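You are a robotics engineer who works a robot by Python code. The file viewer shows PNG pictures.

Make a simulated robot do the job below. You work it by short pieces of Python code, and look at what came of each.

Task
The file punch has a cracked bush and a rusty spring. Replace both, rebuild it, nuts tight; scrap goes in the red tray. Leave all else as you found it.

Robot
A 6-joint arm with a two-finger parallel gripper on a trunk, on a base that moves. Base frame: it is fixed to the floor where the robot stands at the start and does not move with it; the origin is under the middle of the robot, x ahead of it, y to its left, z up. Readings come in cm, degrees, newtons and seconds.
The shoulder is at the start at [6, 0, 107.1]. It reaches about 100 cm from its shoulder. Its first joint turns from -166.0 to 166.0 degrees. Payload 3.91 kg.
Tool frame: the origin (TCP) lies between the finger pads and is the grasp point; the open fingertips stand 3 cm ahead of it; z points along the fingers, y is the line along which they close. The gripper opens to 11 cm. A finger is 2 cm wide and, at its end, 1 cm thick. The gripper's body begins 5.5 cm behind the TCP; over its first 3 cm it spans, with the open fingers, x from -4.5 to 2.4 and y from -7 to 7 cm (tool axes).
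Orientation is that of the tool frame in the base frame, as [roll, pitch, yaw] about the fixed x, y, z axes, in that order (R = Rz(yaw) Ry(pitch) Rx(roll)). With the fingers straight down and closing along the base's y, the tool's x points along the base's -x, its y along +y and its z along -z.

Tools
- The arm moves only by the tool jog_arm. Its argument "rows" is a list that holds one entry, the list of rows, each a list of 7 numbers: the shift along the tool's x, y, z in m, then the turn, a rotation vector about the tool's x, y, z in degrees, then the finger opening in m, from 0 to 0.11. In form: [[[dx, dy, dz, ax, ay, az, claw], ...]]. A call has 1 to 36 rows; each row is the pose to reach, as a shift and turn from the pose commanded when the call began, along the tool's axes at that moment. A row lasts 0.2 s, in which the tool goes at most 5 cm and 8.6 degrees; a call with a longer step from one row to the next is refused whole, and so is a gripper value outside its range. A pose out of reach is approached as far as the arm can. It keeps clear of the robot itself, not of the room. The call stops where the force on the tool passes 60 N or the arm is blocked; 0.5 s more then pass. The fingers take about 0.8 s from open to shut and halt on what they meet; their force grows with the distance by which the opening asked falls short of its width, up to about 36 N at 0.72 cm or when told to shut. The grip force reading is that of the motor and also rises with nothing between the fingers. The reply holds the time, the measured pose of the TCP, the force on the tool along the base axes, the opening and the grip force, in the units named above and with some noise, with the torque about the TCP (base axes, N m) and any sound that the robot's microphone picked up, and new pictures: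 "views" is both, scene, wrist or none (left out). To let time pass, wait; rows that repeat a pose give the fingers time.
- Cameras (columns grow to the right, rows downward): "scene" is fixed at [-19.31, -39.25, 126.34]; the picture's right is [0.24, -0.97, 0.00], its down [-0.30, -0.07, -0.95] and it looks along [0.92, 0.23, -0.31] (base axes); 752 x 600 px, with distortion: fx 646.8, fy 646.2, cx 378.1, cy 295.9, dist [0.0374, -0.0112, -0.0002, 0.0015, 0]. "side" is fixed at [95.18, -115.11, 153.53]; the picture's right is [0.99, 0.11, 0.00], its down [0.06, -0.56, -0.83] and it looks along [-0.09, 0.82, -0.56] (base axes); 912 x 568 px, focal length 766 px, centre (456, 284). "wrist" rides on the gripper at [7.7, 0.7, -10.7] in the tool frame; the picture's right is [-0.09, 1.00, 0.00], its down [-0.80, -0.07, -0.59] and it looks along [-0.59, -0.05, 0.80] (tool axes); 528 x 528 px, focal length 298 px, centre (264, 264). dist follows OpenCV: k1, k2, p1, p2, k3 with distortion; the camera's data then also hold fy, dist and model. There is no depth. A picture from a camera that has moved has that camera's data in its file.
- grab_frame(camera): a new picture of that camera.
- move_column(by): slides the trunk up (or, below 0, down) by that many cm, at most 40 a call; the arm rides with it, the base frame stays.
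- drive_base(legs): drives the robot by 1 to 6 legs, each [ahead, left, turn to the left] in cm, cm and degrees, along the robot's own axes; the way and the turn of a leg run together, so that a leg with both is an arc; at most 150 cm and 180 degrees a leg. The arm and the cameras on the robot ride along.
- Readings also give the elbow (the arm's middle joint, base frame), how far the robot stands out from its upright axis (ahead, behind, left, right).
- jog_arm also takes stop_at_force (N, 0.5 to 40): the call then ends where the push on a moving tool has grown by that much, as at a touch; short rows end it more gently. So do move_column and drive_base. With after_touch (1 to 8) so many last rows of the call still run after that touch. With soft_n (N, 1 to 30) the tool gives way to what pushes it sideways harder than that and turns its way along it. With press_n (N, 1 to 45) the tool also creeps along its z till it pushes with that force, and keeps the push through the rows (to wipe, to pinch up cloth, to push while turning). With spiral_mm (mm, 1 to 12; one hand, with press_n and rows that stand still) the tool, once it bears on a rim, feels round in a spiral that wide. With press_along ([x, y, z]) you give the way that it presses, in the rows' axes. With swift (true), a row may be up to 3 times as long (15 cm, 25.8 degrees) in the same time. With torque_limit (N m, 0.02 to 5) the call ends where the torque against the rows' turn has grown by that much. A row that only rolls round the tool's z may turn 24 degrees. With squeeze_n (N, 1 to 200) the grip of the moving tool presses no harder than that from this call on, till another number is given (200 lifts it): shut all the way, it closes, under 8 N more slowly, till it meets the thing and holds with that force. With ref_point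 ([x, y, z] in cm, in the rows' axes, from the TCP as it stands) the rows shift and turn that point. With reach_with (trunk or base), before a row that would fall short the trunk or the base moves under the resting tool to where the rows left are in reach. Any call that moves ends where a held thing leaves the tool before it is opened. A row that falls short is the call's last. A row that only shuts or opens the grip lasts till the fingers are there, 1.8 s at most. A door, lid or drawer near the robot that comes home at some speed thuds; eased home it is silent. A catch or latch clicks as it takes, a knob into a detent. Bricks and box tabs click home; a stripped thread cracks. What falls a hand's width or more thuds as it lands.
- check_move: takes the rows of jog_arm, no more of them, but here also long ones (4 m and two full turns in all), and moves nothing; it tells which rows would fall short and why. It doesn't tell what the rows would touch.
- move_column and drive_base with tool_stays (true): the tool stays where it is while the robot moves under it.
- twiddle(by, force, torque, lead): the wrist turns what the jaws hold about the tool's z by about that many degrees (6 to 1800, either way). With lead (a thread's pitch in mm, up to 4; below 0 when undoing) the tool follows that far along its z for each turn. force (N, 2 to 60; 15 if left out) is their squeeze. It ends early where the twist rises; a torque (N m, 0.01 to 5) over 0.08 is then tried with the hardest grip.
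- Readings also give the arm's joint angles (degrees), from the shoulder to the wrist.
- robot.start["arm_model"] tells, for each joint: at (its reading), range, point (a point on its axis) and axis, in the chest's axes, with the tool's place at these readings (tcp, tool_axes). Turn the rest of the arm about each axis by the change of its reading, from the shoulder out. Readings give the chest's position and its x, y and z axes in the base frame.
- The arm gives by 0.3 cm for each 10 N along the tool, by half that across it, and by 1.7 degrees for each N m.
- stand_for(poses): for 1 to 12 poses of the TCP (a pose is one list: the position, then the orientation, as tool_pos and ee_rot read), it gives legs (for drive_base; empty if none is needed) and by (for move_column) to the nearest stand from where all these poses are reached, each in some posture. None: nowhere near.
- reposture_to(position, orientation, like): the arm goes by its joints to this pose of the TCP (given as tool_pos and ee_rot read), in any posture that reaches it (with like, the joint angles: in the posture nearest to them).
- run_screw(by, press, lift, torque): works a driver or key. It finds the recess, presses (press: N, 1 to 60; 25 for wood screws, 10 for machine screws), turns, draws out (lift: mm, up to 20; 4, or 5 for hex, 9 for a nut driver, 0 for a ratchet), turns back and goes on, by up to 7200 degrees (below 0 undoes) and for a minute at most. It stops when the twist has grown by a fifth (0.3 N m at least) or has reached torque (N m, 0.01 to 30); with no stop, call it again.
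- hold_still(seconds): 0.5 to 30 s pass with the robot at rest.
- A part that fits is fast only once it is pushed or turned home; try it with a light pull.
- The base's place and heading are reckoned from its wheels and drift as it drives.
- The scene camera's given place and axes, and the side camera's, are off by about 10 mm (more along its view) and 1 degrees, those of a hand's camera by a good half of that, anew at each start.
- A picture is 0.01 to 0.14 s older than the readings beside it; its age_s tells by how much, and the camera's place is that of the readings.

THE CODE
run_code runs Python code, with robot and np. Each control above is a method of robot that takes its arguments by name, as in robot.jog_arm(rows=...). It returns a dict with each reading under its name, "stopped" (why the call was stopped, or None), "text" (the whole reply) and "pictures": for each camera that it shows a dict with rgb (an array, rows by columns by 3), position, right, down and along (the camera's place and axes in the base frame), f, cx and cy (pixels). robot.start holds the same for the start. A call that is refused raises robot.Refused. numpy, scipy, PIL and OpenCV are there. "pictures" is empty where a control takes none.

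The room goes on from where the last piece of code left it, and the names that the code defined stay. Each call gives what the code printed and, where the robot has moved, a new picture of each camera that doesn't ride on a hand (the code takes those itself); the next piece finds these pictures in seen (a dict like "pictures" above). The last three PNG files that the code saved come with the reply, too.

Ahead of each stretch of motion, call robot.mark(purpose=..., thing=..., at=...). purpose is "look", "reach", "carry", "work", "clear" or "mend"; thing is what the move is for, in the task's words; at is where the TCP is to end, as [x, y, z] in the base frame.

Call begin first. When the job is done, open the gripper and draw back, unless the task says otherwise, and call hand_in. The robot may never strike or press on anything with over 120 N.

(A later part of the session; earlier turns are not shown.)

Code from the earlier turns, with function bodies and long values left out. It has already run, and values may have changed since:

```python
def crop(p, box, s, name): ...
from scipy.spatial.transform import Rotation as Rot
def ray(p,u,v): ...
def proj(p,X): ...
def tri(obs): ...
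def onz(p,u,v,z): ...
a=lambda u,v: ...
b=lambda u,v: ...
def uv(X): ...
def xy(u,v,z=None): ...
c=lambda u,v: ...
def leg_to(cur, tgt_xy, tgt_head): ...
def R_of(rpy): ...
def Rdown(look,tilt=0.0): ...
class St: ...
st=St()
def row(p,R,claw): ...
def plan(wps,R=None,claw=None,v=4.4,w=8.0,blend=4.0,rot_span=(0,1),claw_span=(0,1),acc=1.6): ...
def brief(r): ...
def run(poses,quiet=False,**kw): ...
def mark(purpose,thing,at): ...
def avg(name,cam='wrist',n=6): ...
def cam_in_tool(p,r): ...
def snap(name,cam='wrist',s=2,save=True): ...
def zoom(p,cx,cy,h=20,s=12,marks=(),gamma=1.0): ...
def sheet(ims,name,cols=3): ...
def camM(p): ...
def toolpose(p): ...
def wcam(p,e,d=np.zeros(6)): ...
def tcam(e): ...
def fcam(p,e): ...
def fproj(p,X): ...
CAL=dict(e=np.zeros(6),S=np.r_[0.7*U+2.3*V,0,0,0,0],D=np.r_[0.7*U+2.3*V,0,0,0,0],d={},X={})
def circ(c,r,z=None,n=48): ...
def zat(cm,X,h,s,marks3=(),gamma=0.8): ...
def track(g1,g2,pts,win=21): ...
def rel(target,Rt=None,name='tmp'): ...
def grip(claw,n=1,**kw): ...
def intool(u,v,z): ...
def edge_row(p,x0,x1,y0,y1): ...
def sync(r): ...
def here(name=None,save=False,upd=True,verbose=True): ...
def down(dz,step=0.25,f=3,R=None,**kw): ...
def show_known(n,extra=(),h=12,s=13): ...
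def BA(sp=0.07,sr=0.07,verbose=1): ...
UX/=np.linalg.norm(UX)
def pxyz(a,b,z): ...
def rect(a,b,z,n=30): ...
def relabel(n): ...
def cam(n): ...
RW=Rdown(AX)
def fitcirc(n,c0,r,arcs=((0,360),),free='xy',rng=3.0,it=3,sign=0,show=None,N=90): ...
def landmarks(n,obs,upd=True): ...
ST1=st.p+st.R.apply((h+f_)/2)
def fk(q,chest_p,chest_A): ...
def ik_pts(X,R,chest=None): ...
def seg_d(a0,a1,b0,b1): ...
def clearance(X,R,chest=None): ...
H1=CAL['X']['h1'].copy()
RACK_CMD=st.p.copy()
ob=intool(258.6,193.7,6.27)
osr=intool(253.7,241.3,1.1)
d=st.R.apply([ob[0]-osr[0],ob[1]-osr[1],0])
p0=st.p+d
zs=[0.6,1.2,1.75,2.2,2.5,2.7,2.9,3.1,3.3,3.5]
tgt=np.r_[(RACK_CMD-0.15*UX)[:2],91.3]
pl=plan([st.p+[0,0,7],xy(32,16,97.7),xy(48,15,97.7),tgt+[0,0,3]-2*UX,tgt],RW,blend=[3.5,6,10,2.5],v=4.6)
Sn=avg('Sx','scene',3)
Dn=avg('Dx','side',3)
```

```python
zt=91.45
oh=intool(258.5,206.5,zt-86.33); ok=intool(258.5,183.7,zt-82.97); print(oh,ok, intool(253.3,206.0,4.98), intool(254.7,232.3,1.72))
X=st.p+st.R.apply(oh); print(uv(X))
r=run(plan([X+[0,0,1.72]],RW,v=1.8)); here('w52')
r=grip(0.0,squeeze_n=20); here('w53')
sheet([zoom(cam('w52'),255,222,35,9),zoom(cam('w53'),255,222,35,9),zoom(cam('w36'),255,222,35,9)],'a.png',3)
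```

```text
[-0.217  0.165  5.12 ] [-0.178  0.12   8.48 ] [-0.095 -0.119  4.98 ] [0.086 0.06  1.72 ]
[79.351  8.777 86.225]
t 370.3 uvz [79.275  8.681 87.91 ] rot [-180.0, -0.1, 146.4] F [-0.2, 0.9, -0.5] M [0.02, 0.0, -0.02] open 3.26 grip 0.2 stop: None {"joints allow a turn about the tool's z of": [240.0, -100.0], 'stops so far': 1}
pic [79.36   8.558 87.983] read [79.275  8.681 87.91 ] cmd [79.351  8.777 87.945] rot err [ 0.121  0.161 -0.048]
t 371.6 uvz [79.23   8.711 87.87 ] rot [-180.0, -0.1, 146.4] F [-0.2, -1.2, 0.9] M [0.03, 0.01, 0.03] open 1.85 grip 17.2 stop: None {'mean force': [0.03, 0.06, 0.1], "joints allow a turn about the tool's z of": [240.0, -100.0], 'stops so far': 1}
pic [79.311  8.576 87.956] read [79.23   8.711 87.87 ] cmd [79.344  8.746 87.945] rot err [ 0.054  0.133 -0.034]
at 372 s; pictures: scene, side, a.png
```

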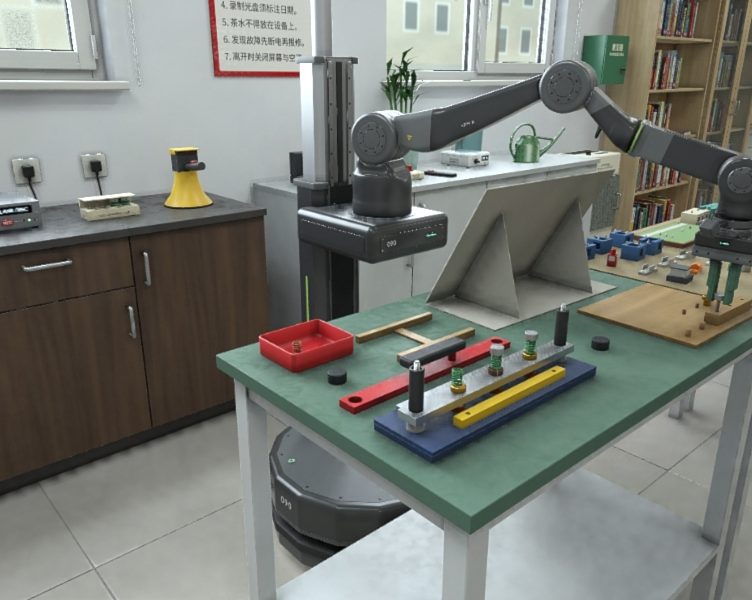

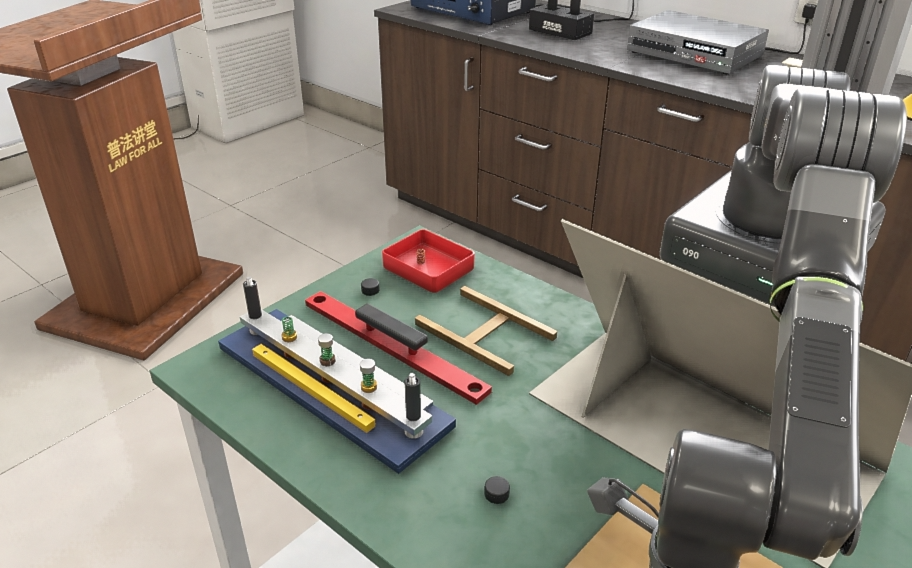

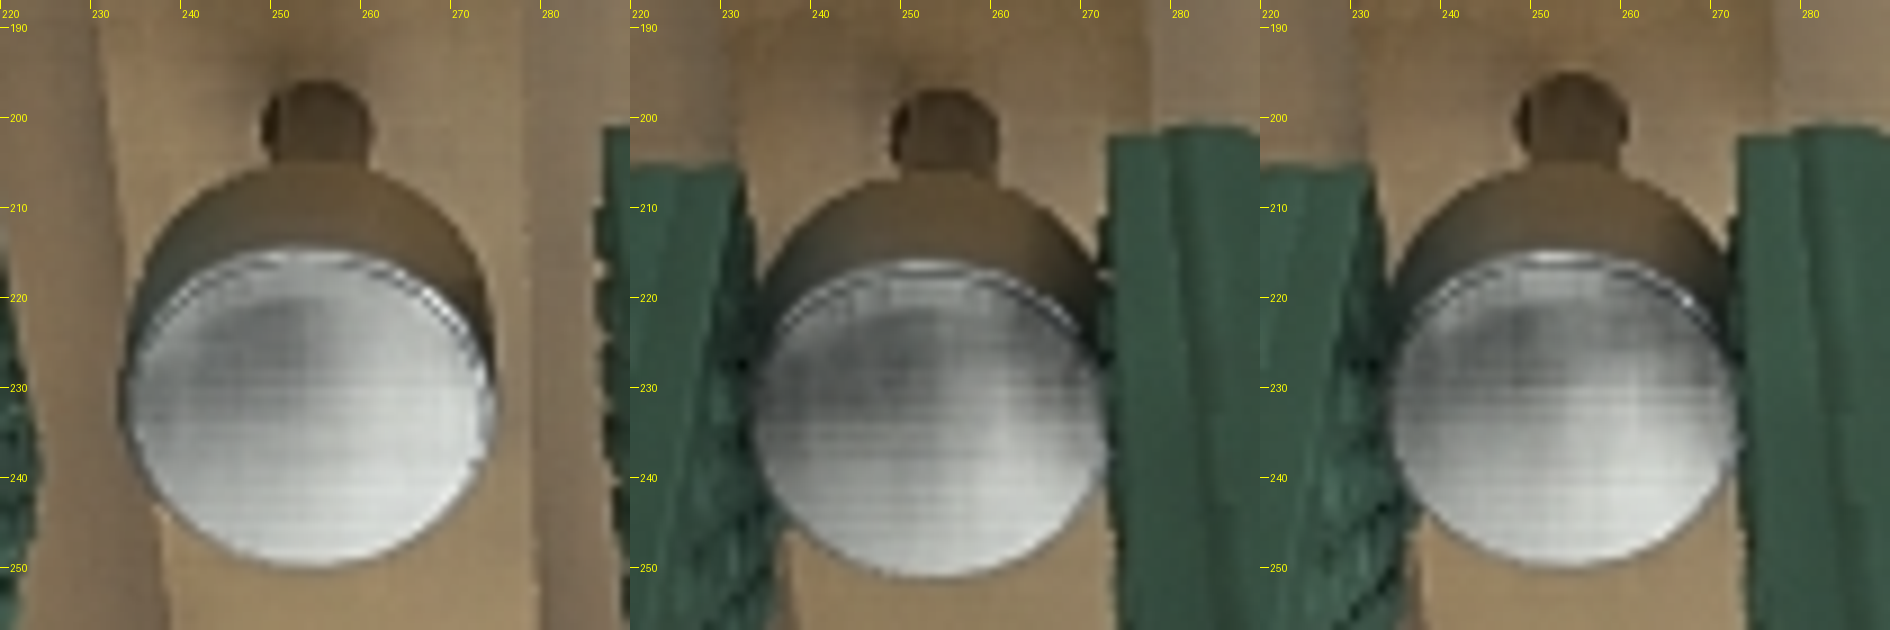

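```python
mark('carry','pin',ST1+[0,0,90.5])
tgt=ST1+[0,0,96.5]
lift=[(st.p+[0,0,z],RW,0.0) for z in (0.5,1.4,2.6)]
p_save=st.p.copy(); st.p=lift[-1][0]
pl=plan([st.p+[0,0,6],xy(48,15,101.8),xy(30,16,101.5),tgt+[0,0,3.2]+1.5*UX,tgt],RW,blend=[4,10,6,2.5],v=4.6); st.p=p_save
pl=lift+pl
print(len(pl),robot.check_move(rows=[[row(*q) for q in pl]])['text']); print(np.array([uv(q[0]) for q in pl]).round(1).tolist())
r=run(pl); here('w54')
Sn=avg('Sx','scene',4); Dn=avg('Dx','side',4)
sheet([zoom(cam('w54'),255,182,30,11,gamma=0.85),zoom(cam('w32'),255,182,30,11,gamma=0.85),zoom(Sn,459,365,25,13),zoom(Dn,286,315,25,13)],'a.png',2)
```

```text
22 every row is in reach
[[79.3, 8.7, 88.4], [79.3, 8.7, 89.3], [79.3, 8.7, 90.5], [79.3, 8.7, 91.4], [79.2, 8.7, 93.8], [77.0, 9.2, 96.7], [72.7, 10.0, 97.6], [68.4, 10.9, 98.4], [64.1, 11.8, 99.1], [59.8, 12.6, 99.8], [55.4, 13.5, 100.5], [51.0, 14.2, 101.1], [46.6, 14.8, 101.5], [42.2, 15.3, 101.6], [37.7, 15.6, 101.6], [33.2, 15.8, 101.5], [28.8, 16.0, 101.2], [24.3, 16.0, 100.8], [19.9, 16.0, 100.2], [16.2, 16.0, 99.2], [14.8, 16.0, 97.3], [14.4, 16.0, 96.5]]
t 377.1 uvz [14.537 16.019 96.29 ] rot [180.0, 0.2, 146.5] F [0.3, 0.1, -1.0] M [0.0, 0.05, -0.02] open 1.85 grip 18.1 stop: None {"joints allow a turn about the tool's z of": [290.0, -50.0], 'stops so far': 1}
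pic [14.785 15.985 96.392] read [14.537 16.019 96.29 ] cmd [14.449 16.006 96.5  ] rot err [-0.049 -0.172 -0.018]
at 377 s; pictures: scene, side, a.png
```

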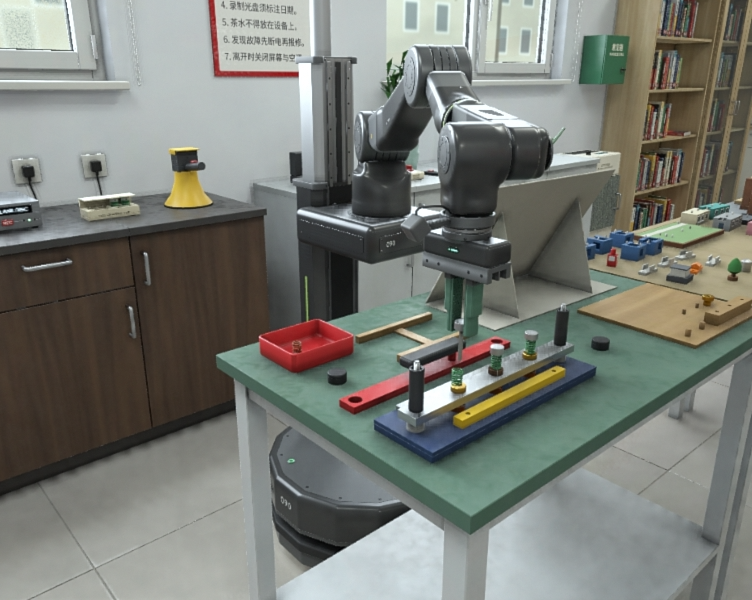

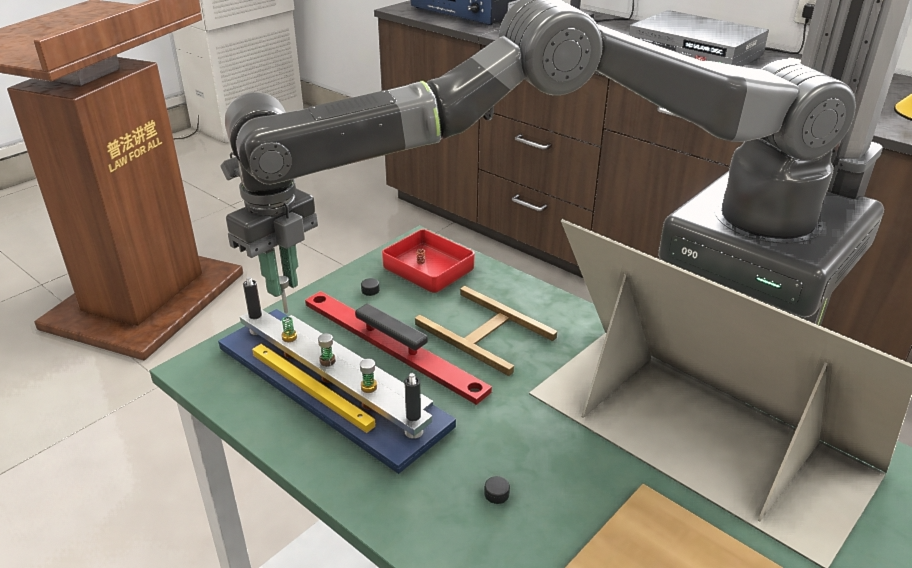

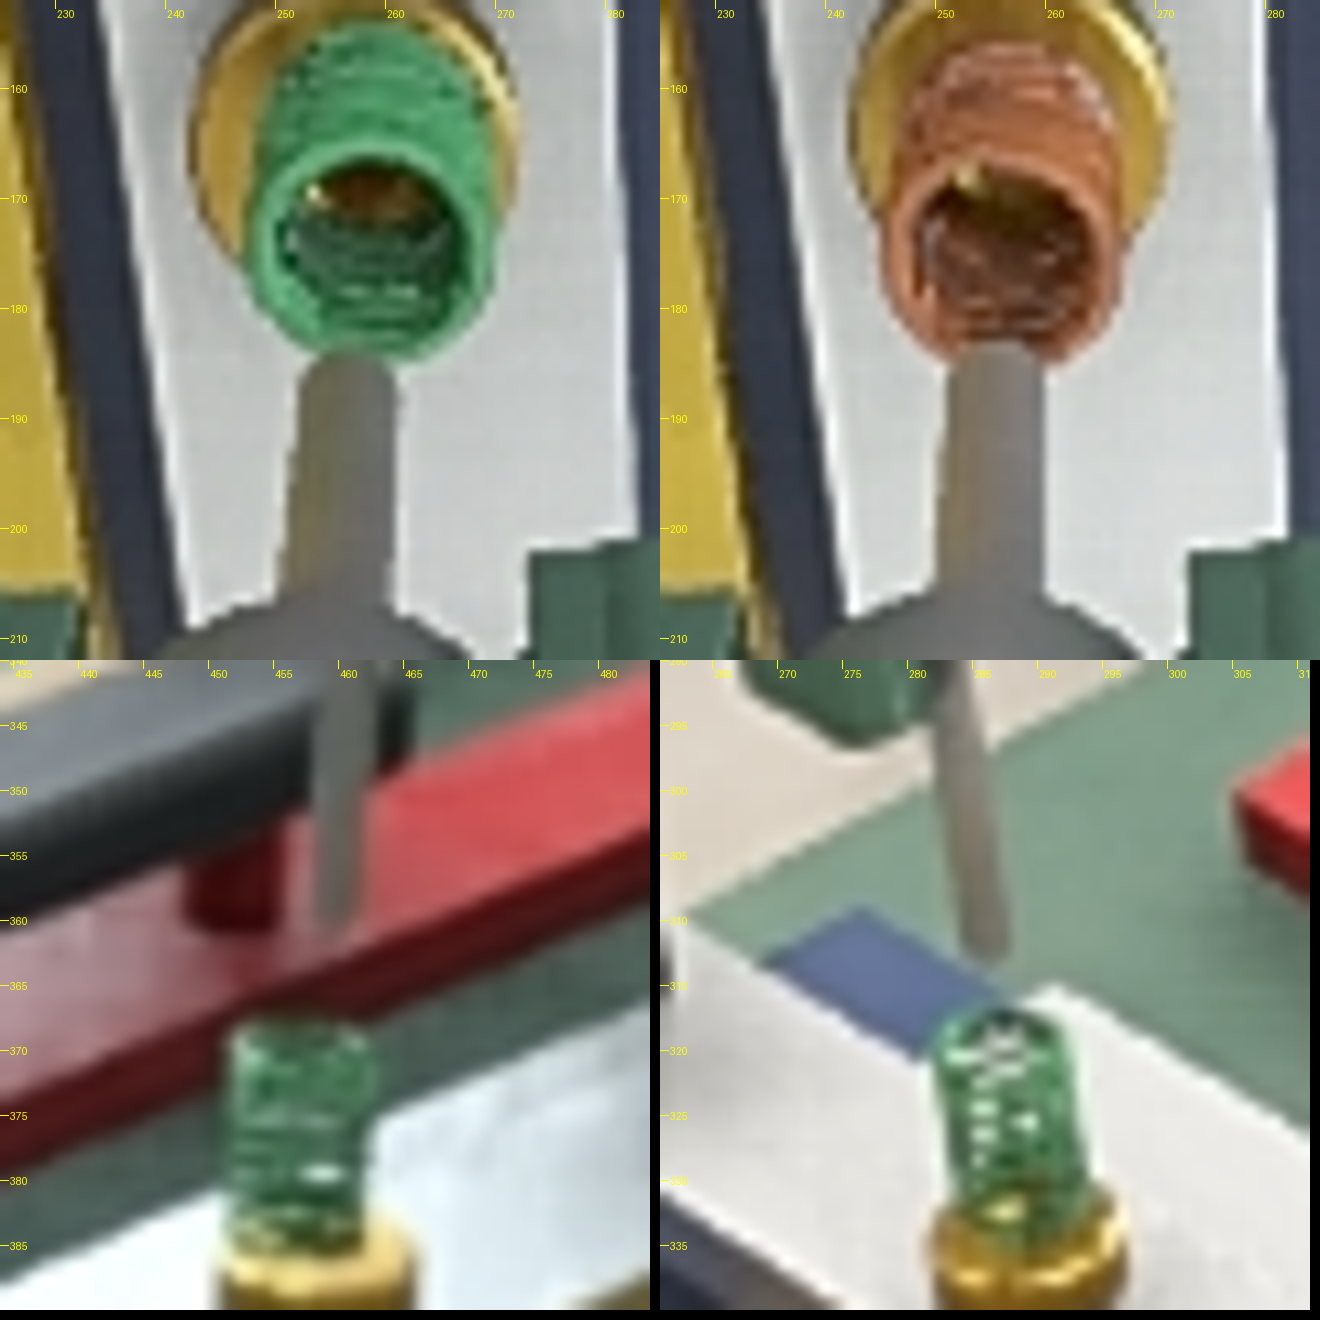

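```python
zt=96.35
print('ref',fitcirc('w32',intool(256.7,163.0,11.57),1.05,arcs=((50,130),(230,310)),free='xy',rng=1.2)[0],intool(256.7,163.0,11.57),intool(256.1,175.4,9.25))
ob=intool(257.3,164.8,zt-85.35); osr=intool(258.8,174.6,zt-87.65); tipn=intool(256.5,183.8,7.2)-[0.28,0,0]; print(ob,osr,tipn,intool(255.4,182.8,7.3)-[0.28,0,0])
print(fitcirc('w54',ob,1.05,arcs=((50,130),(230,310)),free='xy',rng=1.2)[0], fitcirc('w54',ob+[0,0,0.8],1.06,arcs=((-60,60),),free='x',rng=2,sign=1)[0],fitcirc('w32',[0,0,12.37],1.06,arcs=((-60,60),),free='x',rng=2,sign=1)[0])
```

```text
ref [ 0.037 -0.074 11.57 ] [ 0.207 -0.023 11.57 ] [ 0.117 -0.028  9.25 ]
[ 0.256  0.036 11.   ] [0.355 0.186 8.7  ] [0.047 0.06  7.2  ] [ 0.077 -0.007  7.3  ]
[ 0.161 -0.041 11.   ] [ 0.163  0.036 11.8  ] [ 0.1   0.   12.37]
at 377 s; pictures: none, as the robot has not moved
```

```python
pb=st.p+st.R.apply([0.11,-0.04,0]); pm=pb+st.R.apply([0.05,0.08,0])
seq=[(pm,0.5),(pm,1.0),(pm,1.45),(pm,1.9),((pm+pb)/2,2.35),(pb,2.8),(pb,3.2),(pb,3.5),(pb,3.75),(pb,4.0),(pb,4.3),(pb,4.7),(pb,5.1),(pb,5.45),(pb,5.7),(pb,5.9),(pb,6.1),(pb,6.3)]
r=run([(q-[0,0,z],RW,0.0) for q,z in seq],stop_at_force=2.5); here('w55')
Sn=avg('Sx','scene',3); Dn=avg('Dx','side',3)
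sheet([zoom(cam('w55'),255,212,40,8,gamma=0.85),zoom(cam('w31'),255,212,40,8,gamma=0.85),zoom(Sn,459,372,25,13),zoom(Dn,288,322,25,13)],'a.png',2)
```

```text
t 381.4 uvz [14.389 16.075 90.2  ] rot [179.9, 0.2, 146.5] F [1.3, -0.4, 2.0] M [0.02, -0.02, -0.01] open 1.85 grip 17.6 stop: stopped in row 18: the force on the tool changed by as much as was asked; the commanded pose now lies on the row's line, as far along as the tool got {"joints allow a turn about the tool's z of": [290.0, -50.0], 'stops so far': 1, 'stopped in row 18': "the force on the tool changed by as much as was asked; the commanded pose now lies on the row's line, as far along as the tool got"}
pic [14.466 15.98  90.382] read [14.389 16.075 90.2  ] cmd [14.389 16.075 90.2  ] rot err [-0.089 -0.082 -0.062]
at 381 s; pictures: scene, side, a.png
```

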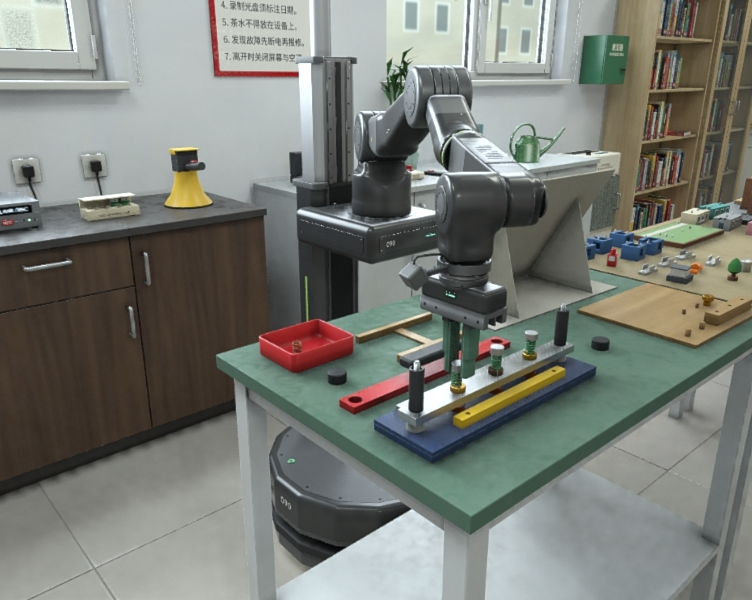

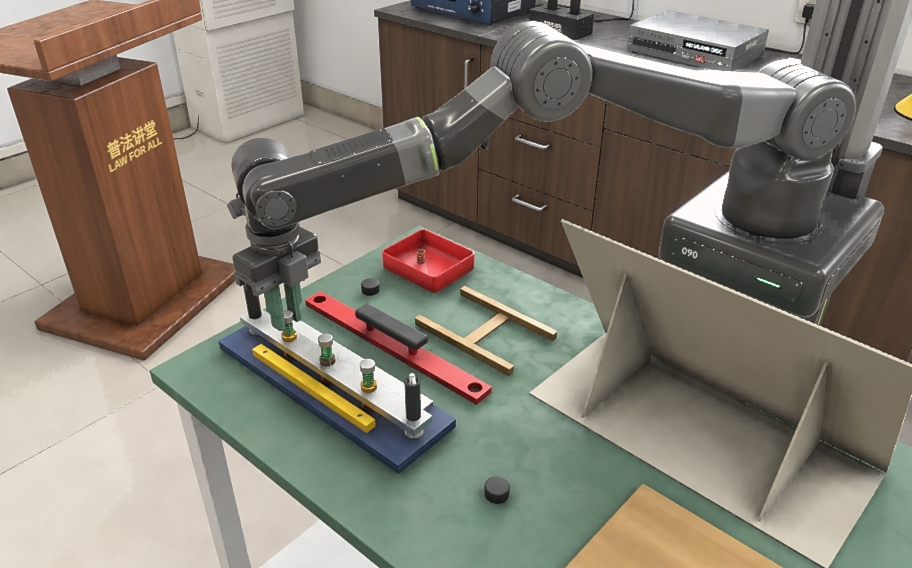

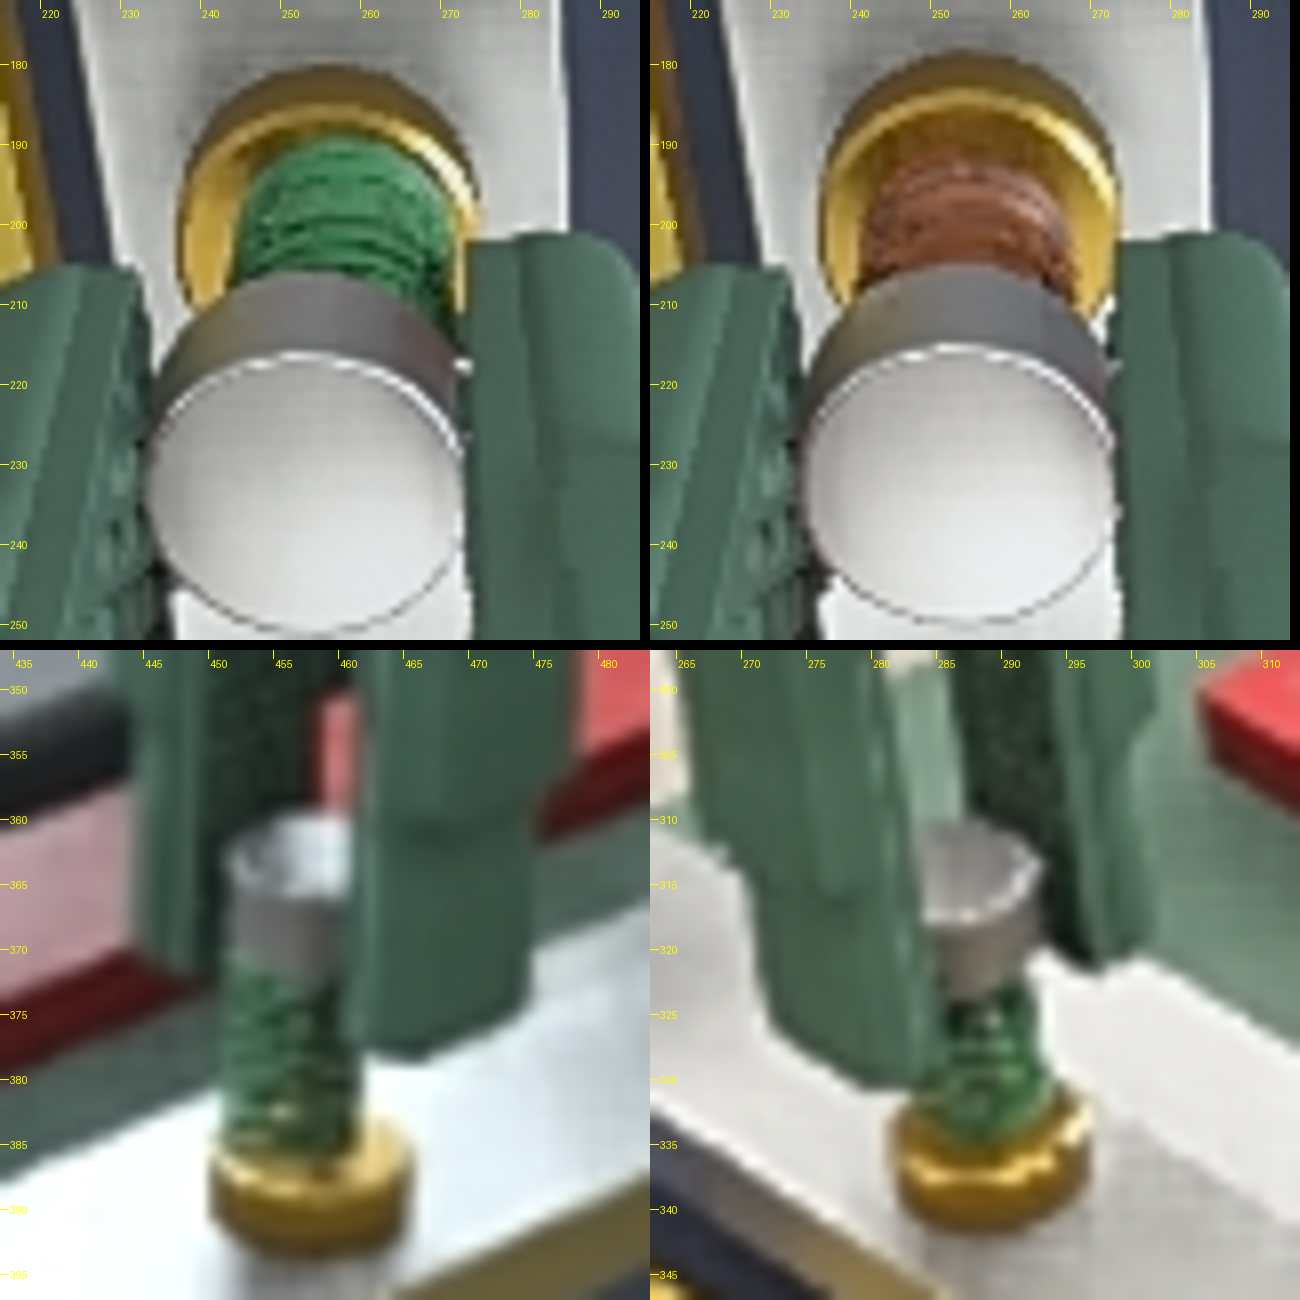

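```python
mark('clear','pin',st.p+[0,0,3])
r=grip(3.4); here('w56')
ST2=ST1+8.25*UX
mark('reach','pin over the cracked bush',ST2+[0,0,90.5])
tgt=ST2+[0,0,93.6]
pl=plan([st.p+[0,0,4.0],tgt+[0,0,1.0]-2.5*UX,tgt],RW,blend=[1.8,2],v=3.5)
print(np.array([uv(q[0]) for q in pl]).round(1).tolist())
r=run(pl); here('w57',True)
Sn=avg('Sx','scene',3)
sheet([zoom(cam('w57'),255,195,35,10,gamma=0.85),zoom(cam('w57'),245,45,35,10,gamma=0.85),zoom(Sn,478,365,35,10)]+show_known('w57',h=15,s=11),'a.png',2)
```

```text
t 382.2 uvz [14.37  16.086 90.15 ] rot [179.9, 0.3, 146.5] F [0.4, -0.5, 0.2] M [-0.04, 0.04, 0.0] open 3.38 grip 0.0 stop: None {'mean force': [0.11, -0.25, 0.67], "joints allow a turn about the tool's z of": [290.0, -50.0], 'stops so far': 1}
pic [14.435 15.988 90.341] read [14.37  16.086 90.15 ] cmd [14.408 16.051 90.246] rot err [-0.019 -0.146 -0.037]
[[14.4, 16.0, 91.0], [14.5, 16.0, 93.0], [16.9, 16.1, 94.4], [20.1, 16.1, 94.4], [22.0, 16.1, 93.9], [22.7, 16.2, 93.6]]
t 383.9 uvz [22.71  16.126 93.56 ] rot [-179.7, 0.0, 146.6] F [0.2, -0.3, 0.2] M [0.03, 0.01, 0.03] open 3.38 grip 0.1 stop: None {"joints allow a turn about the tool's z of": [280.0, -50.0], 'stops so far': 1}
pic [22.717 16.097 93.775] read [22.71  16.126 93.56 ] cmd [22.698 16.156 93.6  ] rot err [-0.144  0.265  0.063]
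w57 H1am [518.7 126.8]
w57 yh2 [232.8 279.5]
at 384 s; pictures: scene, side, w57.png
```

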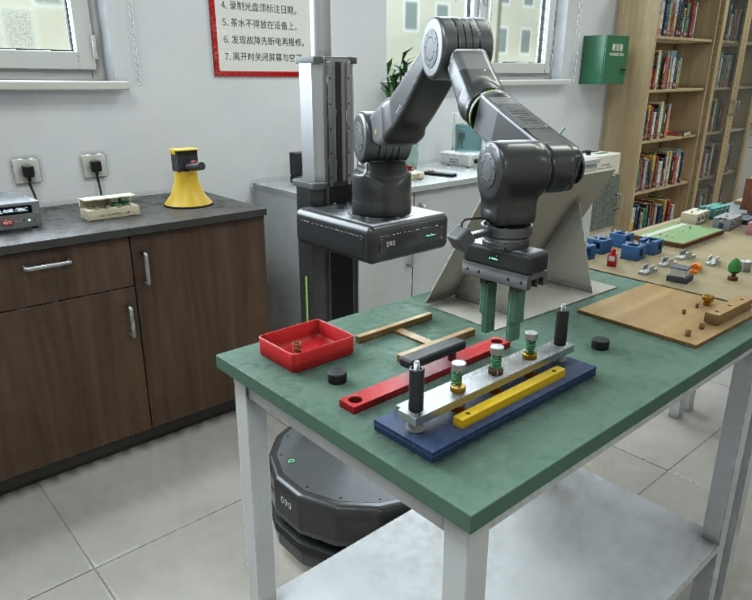

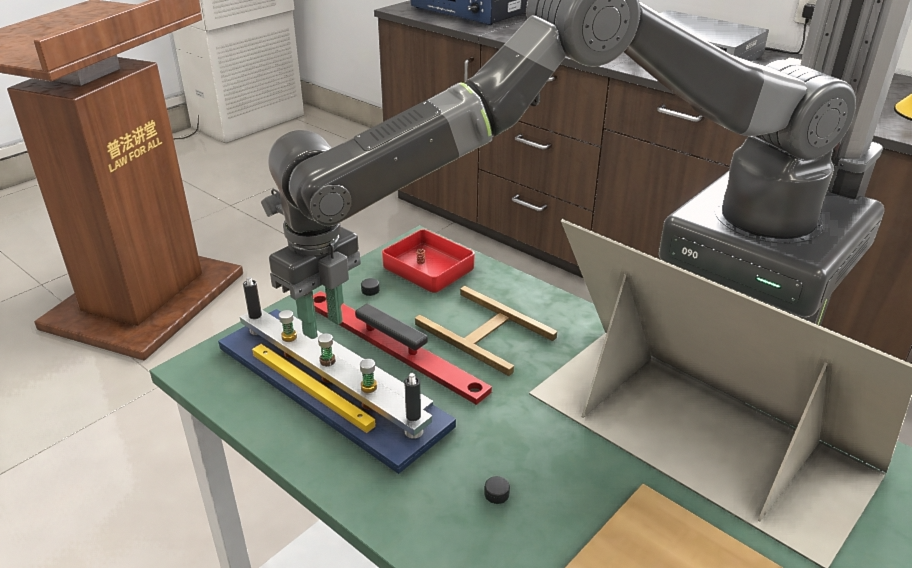

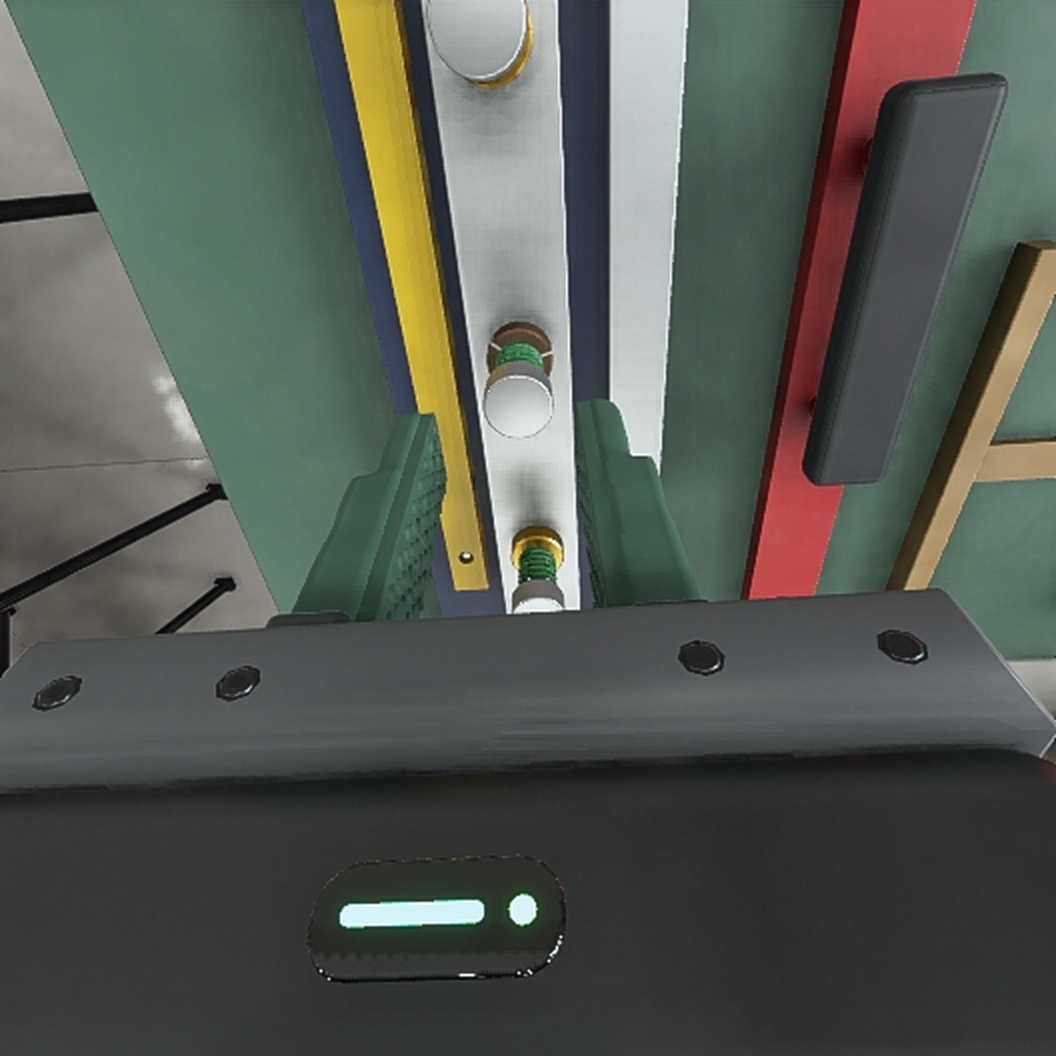

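```python
sheet([zoom(cam('w57'),258,192,35,10,gamma=0.85),zoom(cam('w29'),258,192,35,10,gamma=0.85)],'a.png',2)
zt=93.65
def two(n,zt):
    h=fitcirc(n,intool(*HC,zt-88.8)+[0,0,0.06],0.99,arcs=((100,260),),free='xy',rng=1.5,sign=0)[0]
    f=fitcirc(n,h*[1,1,0]+[0,0,zt-84.55],1.06,arcs=((-75,75),),free='xy',rng=2.0,sign=1)[0]
    return h,f
HC=(259.3,203.0); print(two('w57',zt)); HC=(253.3,206.0); print(two('w29',93.776))
```

```text
(array([0.115, 0.201, 4.91 ]), array([0.075, 0.238, 9.1  ]))
(array([-0.108, -0.156,  5.036]), array([-0.097, -0.159,  9.226]))
at 384 s; pictures: a.png
```

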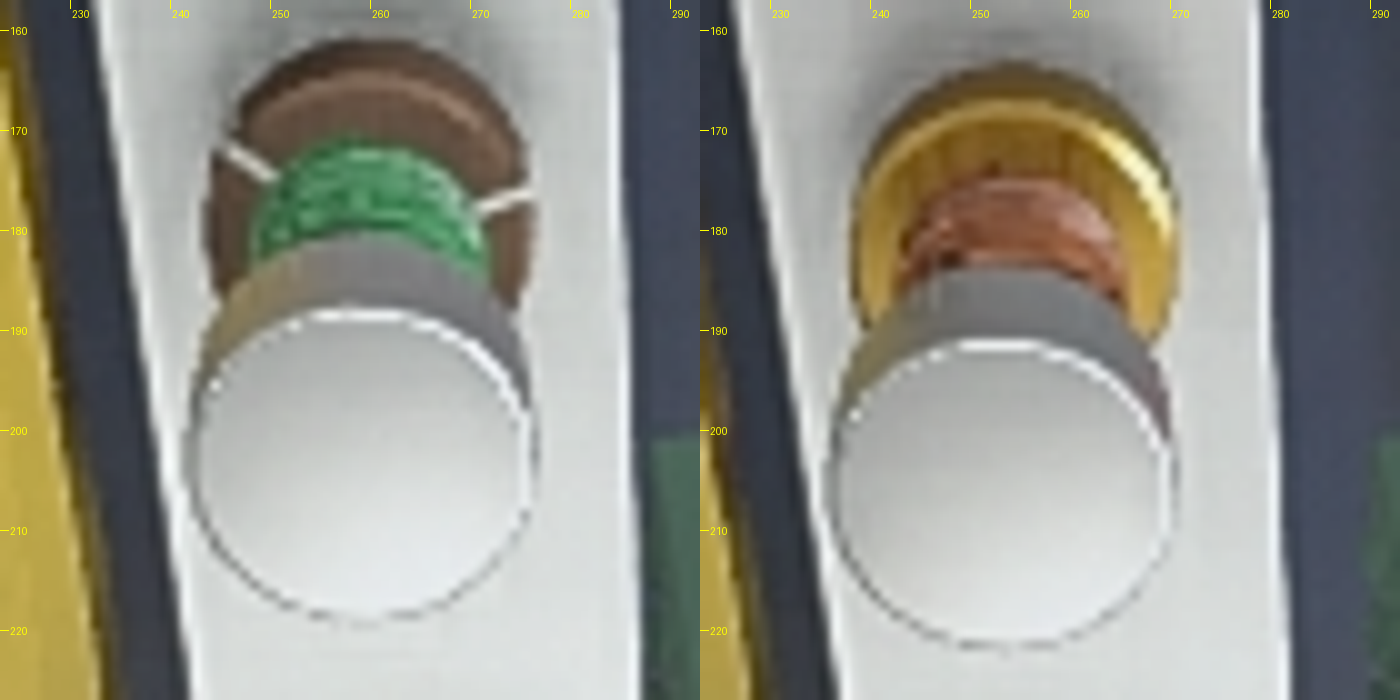

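```python
X=st.p+st.R.apply([0.06,0.2,4.92]); ST2=X*[1,1,0]; print(uv(X))
r=run(plan([X+[0,0,1.72]],RW,v=1.8)); here('w58')
r=grip(0.0,squeeze_n=20); here('w59')
mark('carry','pin over the cracked bush',RACK_CMD)
zs=[0.3,0.8,1.5,2.4,3.4,4.4,5.3,6.0,6.4]
r=run([(st.p+[0,0,z],st.R,0.0) for z in zs]); here('w60')
Sn=avg('Sx','scene',3); Dn=avg('Dx','side',3)
sheet([zoom(cam('w58'),255,212,40,8,gamma=0.85),zoom(cam('w59'),255,212,40,8,gamma=0.85),zoom(cam('w60'),255,200,53,6,gamma=0.85),zoom(Sn,497,345,40,8)],'a.png',2)
```

```text
[22.635 16.338 88.697]
t 384.7 uvz [22.699 16.458 90.48 ] rot [-179.8, 0.1, 146.6] F [0.4, 0.2, 0.0] M [0.0, -0.05, 0.0] open 3.38 grip 0.1 stop: None {"joints allow a turn about the tool's z of": [280.0, -50.0], 'stops so far': 1}
pic [22.766 16.488 90.5  ] read [22.699 16.458 90.48 ] cmd [22.635 16.338 90.417] rot err [-0.136  0.109  0.086]
t 385.9 uvz [22.695 16.395 90.53 ] rot [179.7, -0.1, 146.5] F [0.6, 0.0, 0.7] M [-0.01, 0.01, -0.02] open 1.86 grip 16.6 stop: None {'mean force': [0.02, 0.14, 0.16], "joints allow a turn about the tool's z of": [280.0, -50.0], 'stops so far': 1}
pic [22.548 16.29  90.438] read [22.695 16.395 90.53 ] cmd [22.655 16.365 90.431] rot err [ 0.31  -0.044 -0.004]
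t 388.2 uvz [22.514 16.392 96.77 ] rot [179.7, -0.1, 146.5] F [0.0, -0.7, -0.8] M [0.0, 0.03, -0.05] open 1.86 grip 17.5 stop: None {"joints allow a turn about the tool's z of": [280.0, -50.0], 'stops so far': 1}
pic [22.598 16.409 96.759] read [22.514 16.392 96.77 ] cmd [22.648 16.36  96.842] rot err [ 0.315 -0.097 -0.032]
at 388 s; pictures: scene, side, a.png
```

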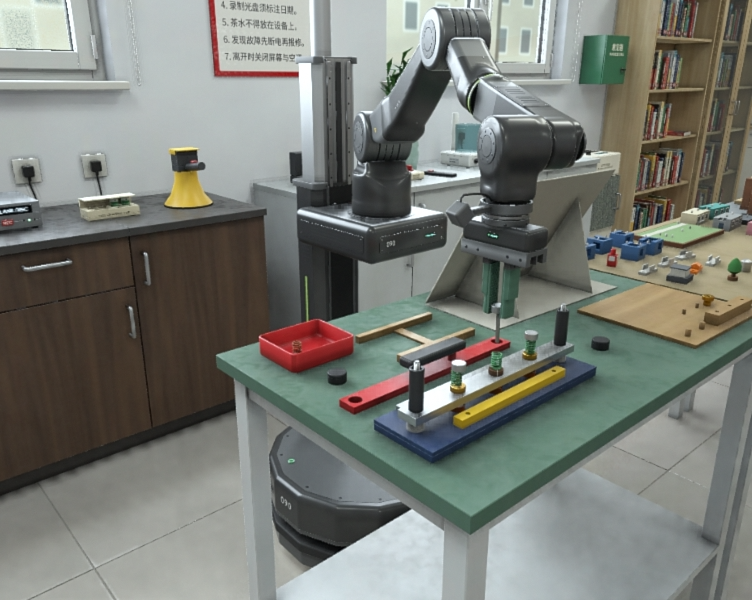

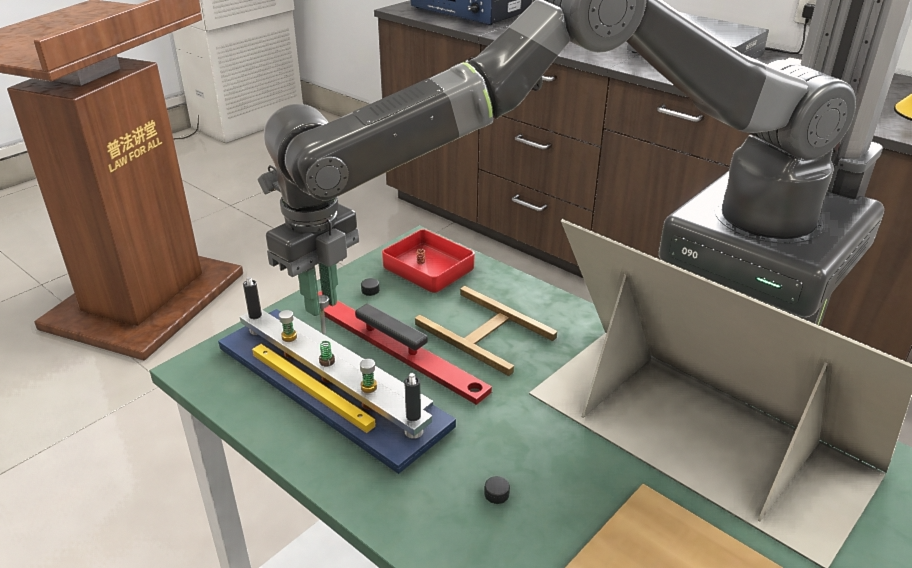

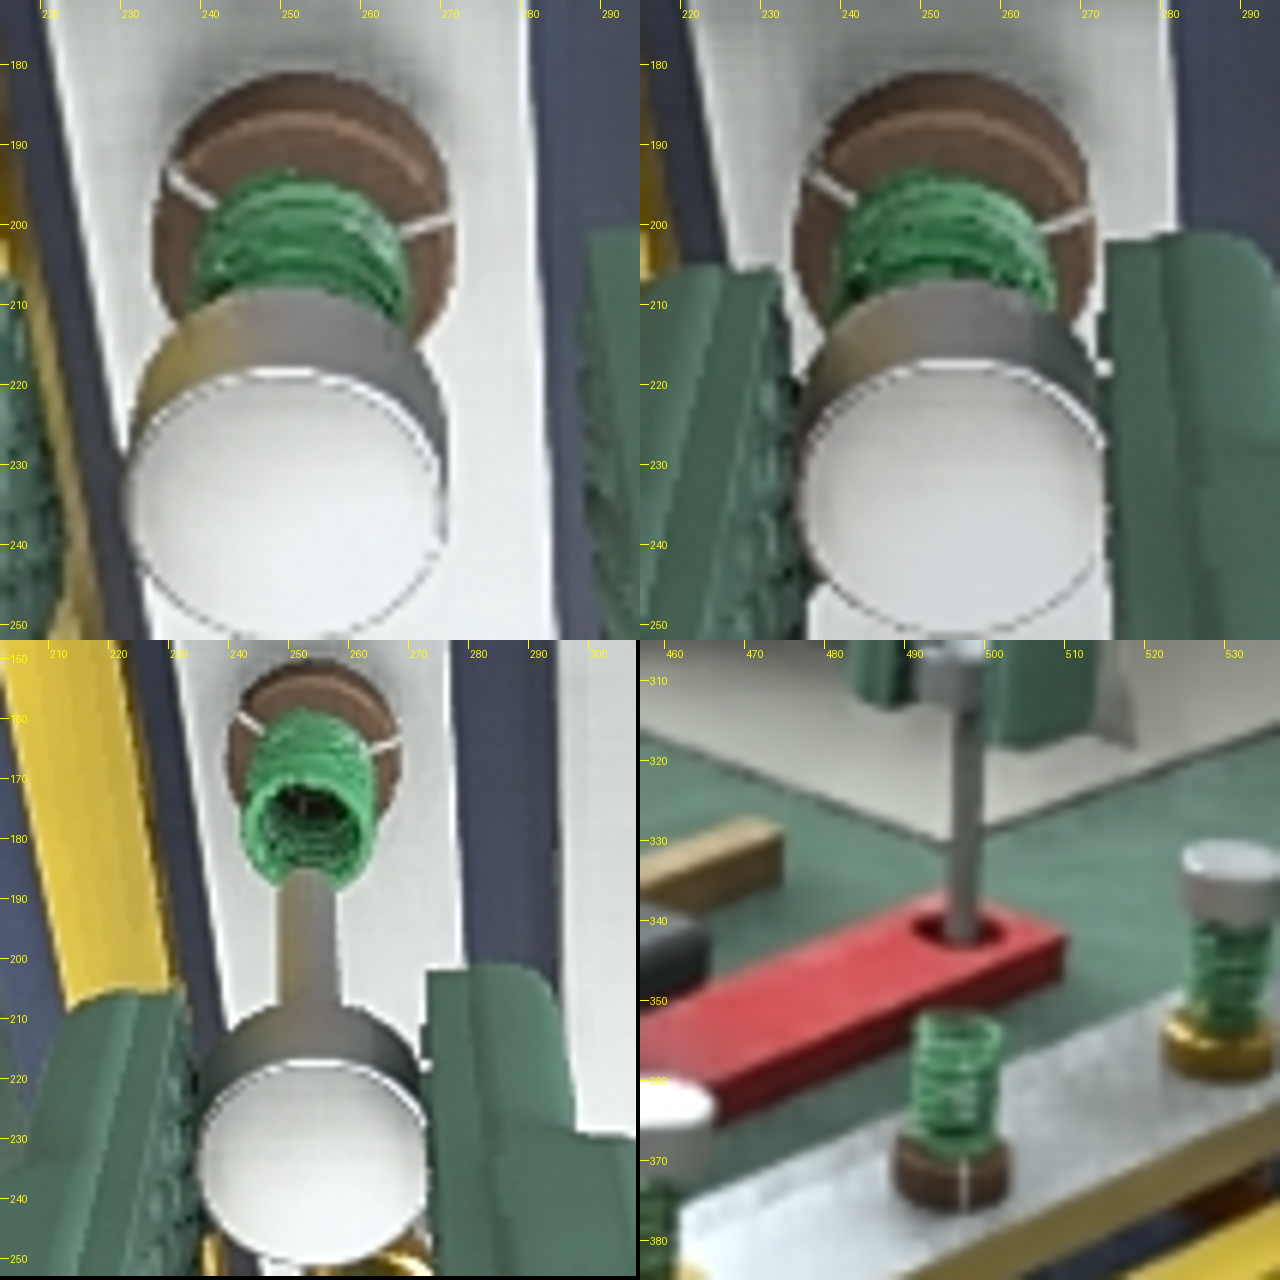

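```python
def plumb(head,tip,R0=None):
    d=np.array(tip)-np.array(head); d/=np.linalg.norm(d); ax=np.cross(d,[0,0,1]); s=np.linalg.norm(ax)
    return (RW if R0 is None else R0)*Rot.from_rotvec(ax/max(s,1e-9)*np.arcsin(s))
tip2=intool(253.0,184.7,7.22)-[0.28,0,0]; head2=intool(253.9,233.7,1.65); print(tip2,head2,intool(253.5,232.3,1.72))
head2=np.array([head2[0],head2[1],1.65]); R2=plumb(head2,tip2); print((RW.inv()*R2).as_rotvec(degrees=True), R2.apply(tip2-head2))
tgt=H1+[0,0,1.5]-R2.apply(tip2)
pl=plan([st.p+[0,0,4.5]+2*UX,xy(48,15,101.6),tgt+[0,0,4]-2*UX,tgt],R2,blend=[3.5,10,3],v=4.6)
print(len(pl),robot.check_move(rows=[[row(*q) for q in pl]])['text']); print(np.array([uv(q[0]) for q in pl]).round(1).tolist())
r=run(pl); here('w61')
Sn=avg('Sx','scene',4)
sheet([zoom(cam('w61'),255,190,25,14,[fproj(cam('w61'),H1),fproj(tcam(CAL['e']),circ(tip2,0.28,None,16))]),zoom(Sn,718,300,25,14)],'a.png',2)
```

```text
[-0.001 -0.163  7.22 ] [0.053 0.02  1.65 ] [0.091 0.003 1.72 ]
[-1.883  0.565 -0.   ] [ 0.     0.    -5.573]
17 every row is in reach
[[23.0, 16.4, 97.6], [24.1, 16.4, 99.6], [27.3, 16.2, 101.3], [31.7, 16.0, 101.4], [36.1, 15.7, 101.5], [40.4, 15.4, 101.5], [44.8, 15.0, 101.3], [49.2, 14.4, 101.0], [53.5, 13.7, 100.4], [57.7, 12.9, 99.6], [61.9, 11.9, 98.8], [66.1, 11.0, 97.9], [70.3, 10.1, 97.1], [74.5, 9.1, 96.2], [77.7, 8.6, 94.4], [78.8, 8.6, 92.4], [79.2, 8.6, 91.7]]
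t 392.6 uvz [79.01  8.45 91.44] rot [178.1, -0.6, 146.5] F [-0.6, 0.8, -0.1] M [0.02, 0.04, 0.01] open 1.86 grip 17.7 stop: None {"joints allow a turn about the tool's z of": [240.0, -100.0], 'stops so far': 1}
pic [79.158  8.288 91.587] read [79.01  8.45 91.44] cmd [79.212  8.577 91.695] rot err [ 0.081  0.022 -0.09 ]
at 393 s; pictures: scene, side, a.png
```

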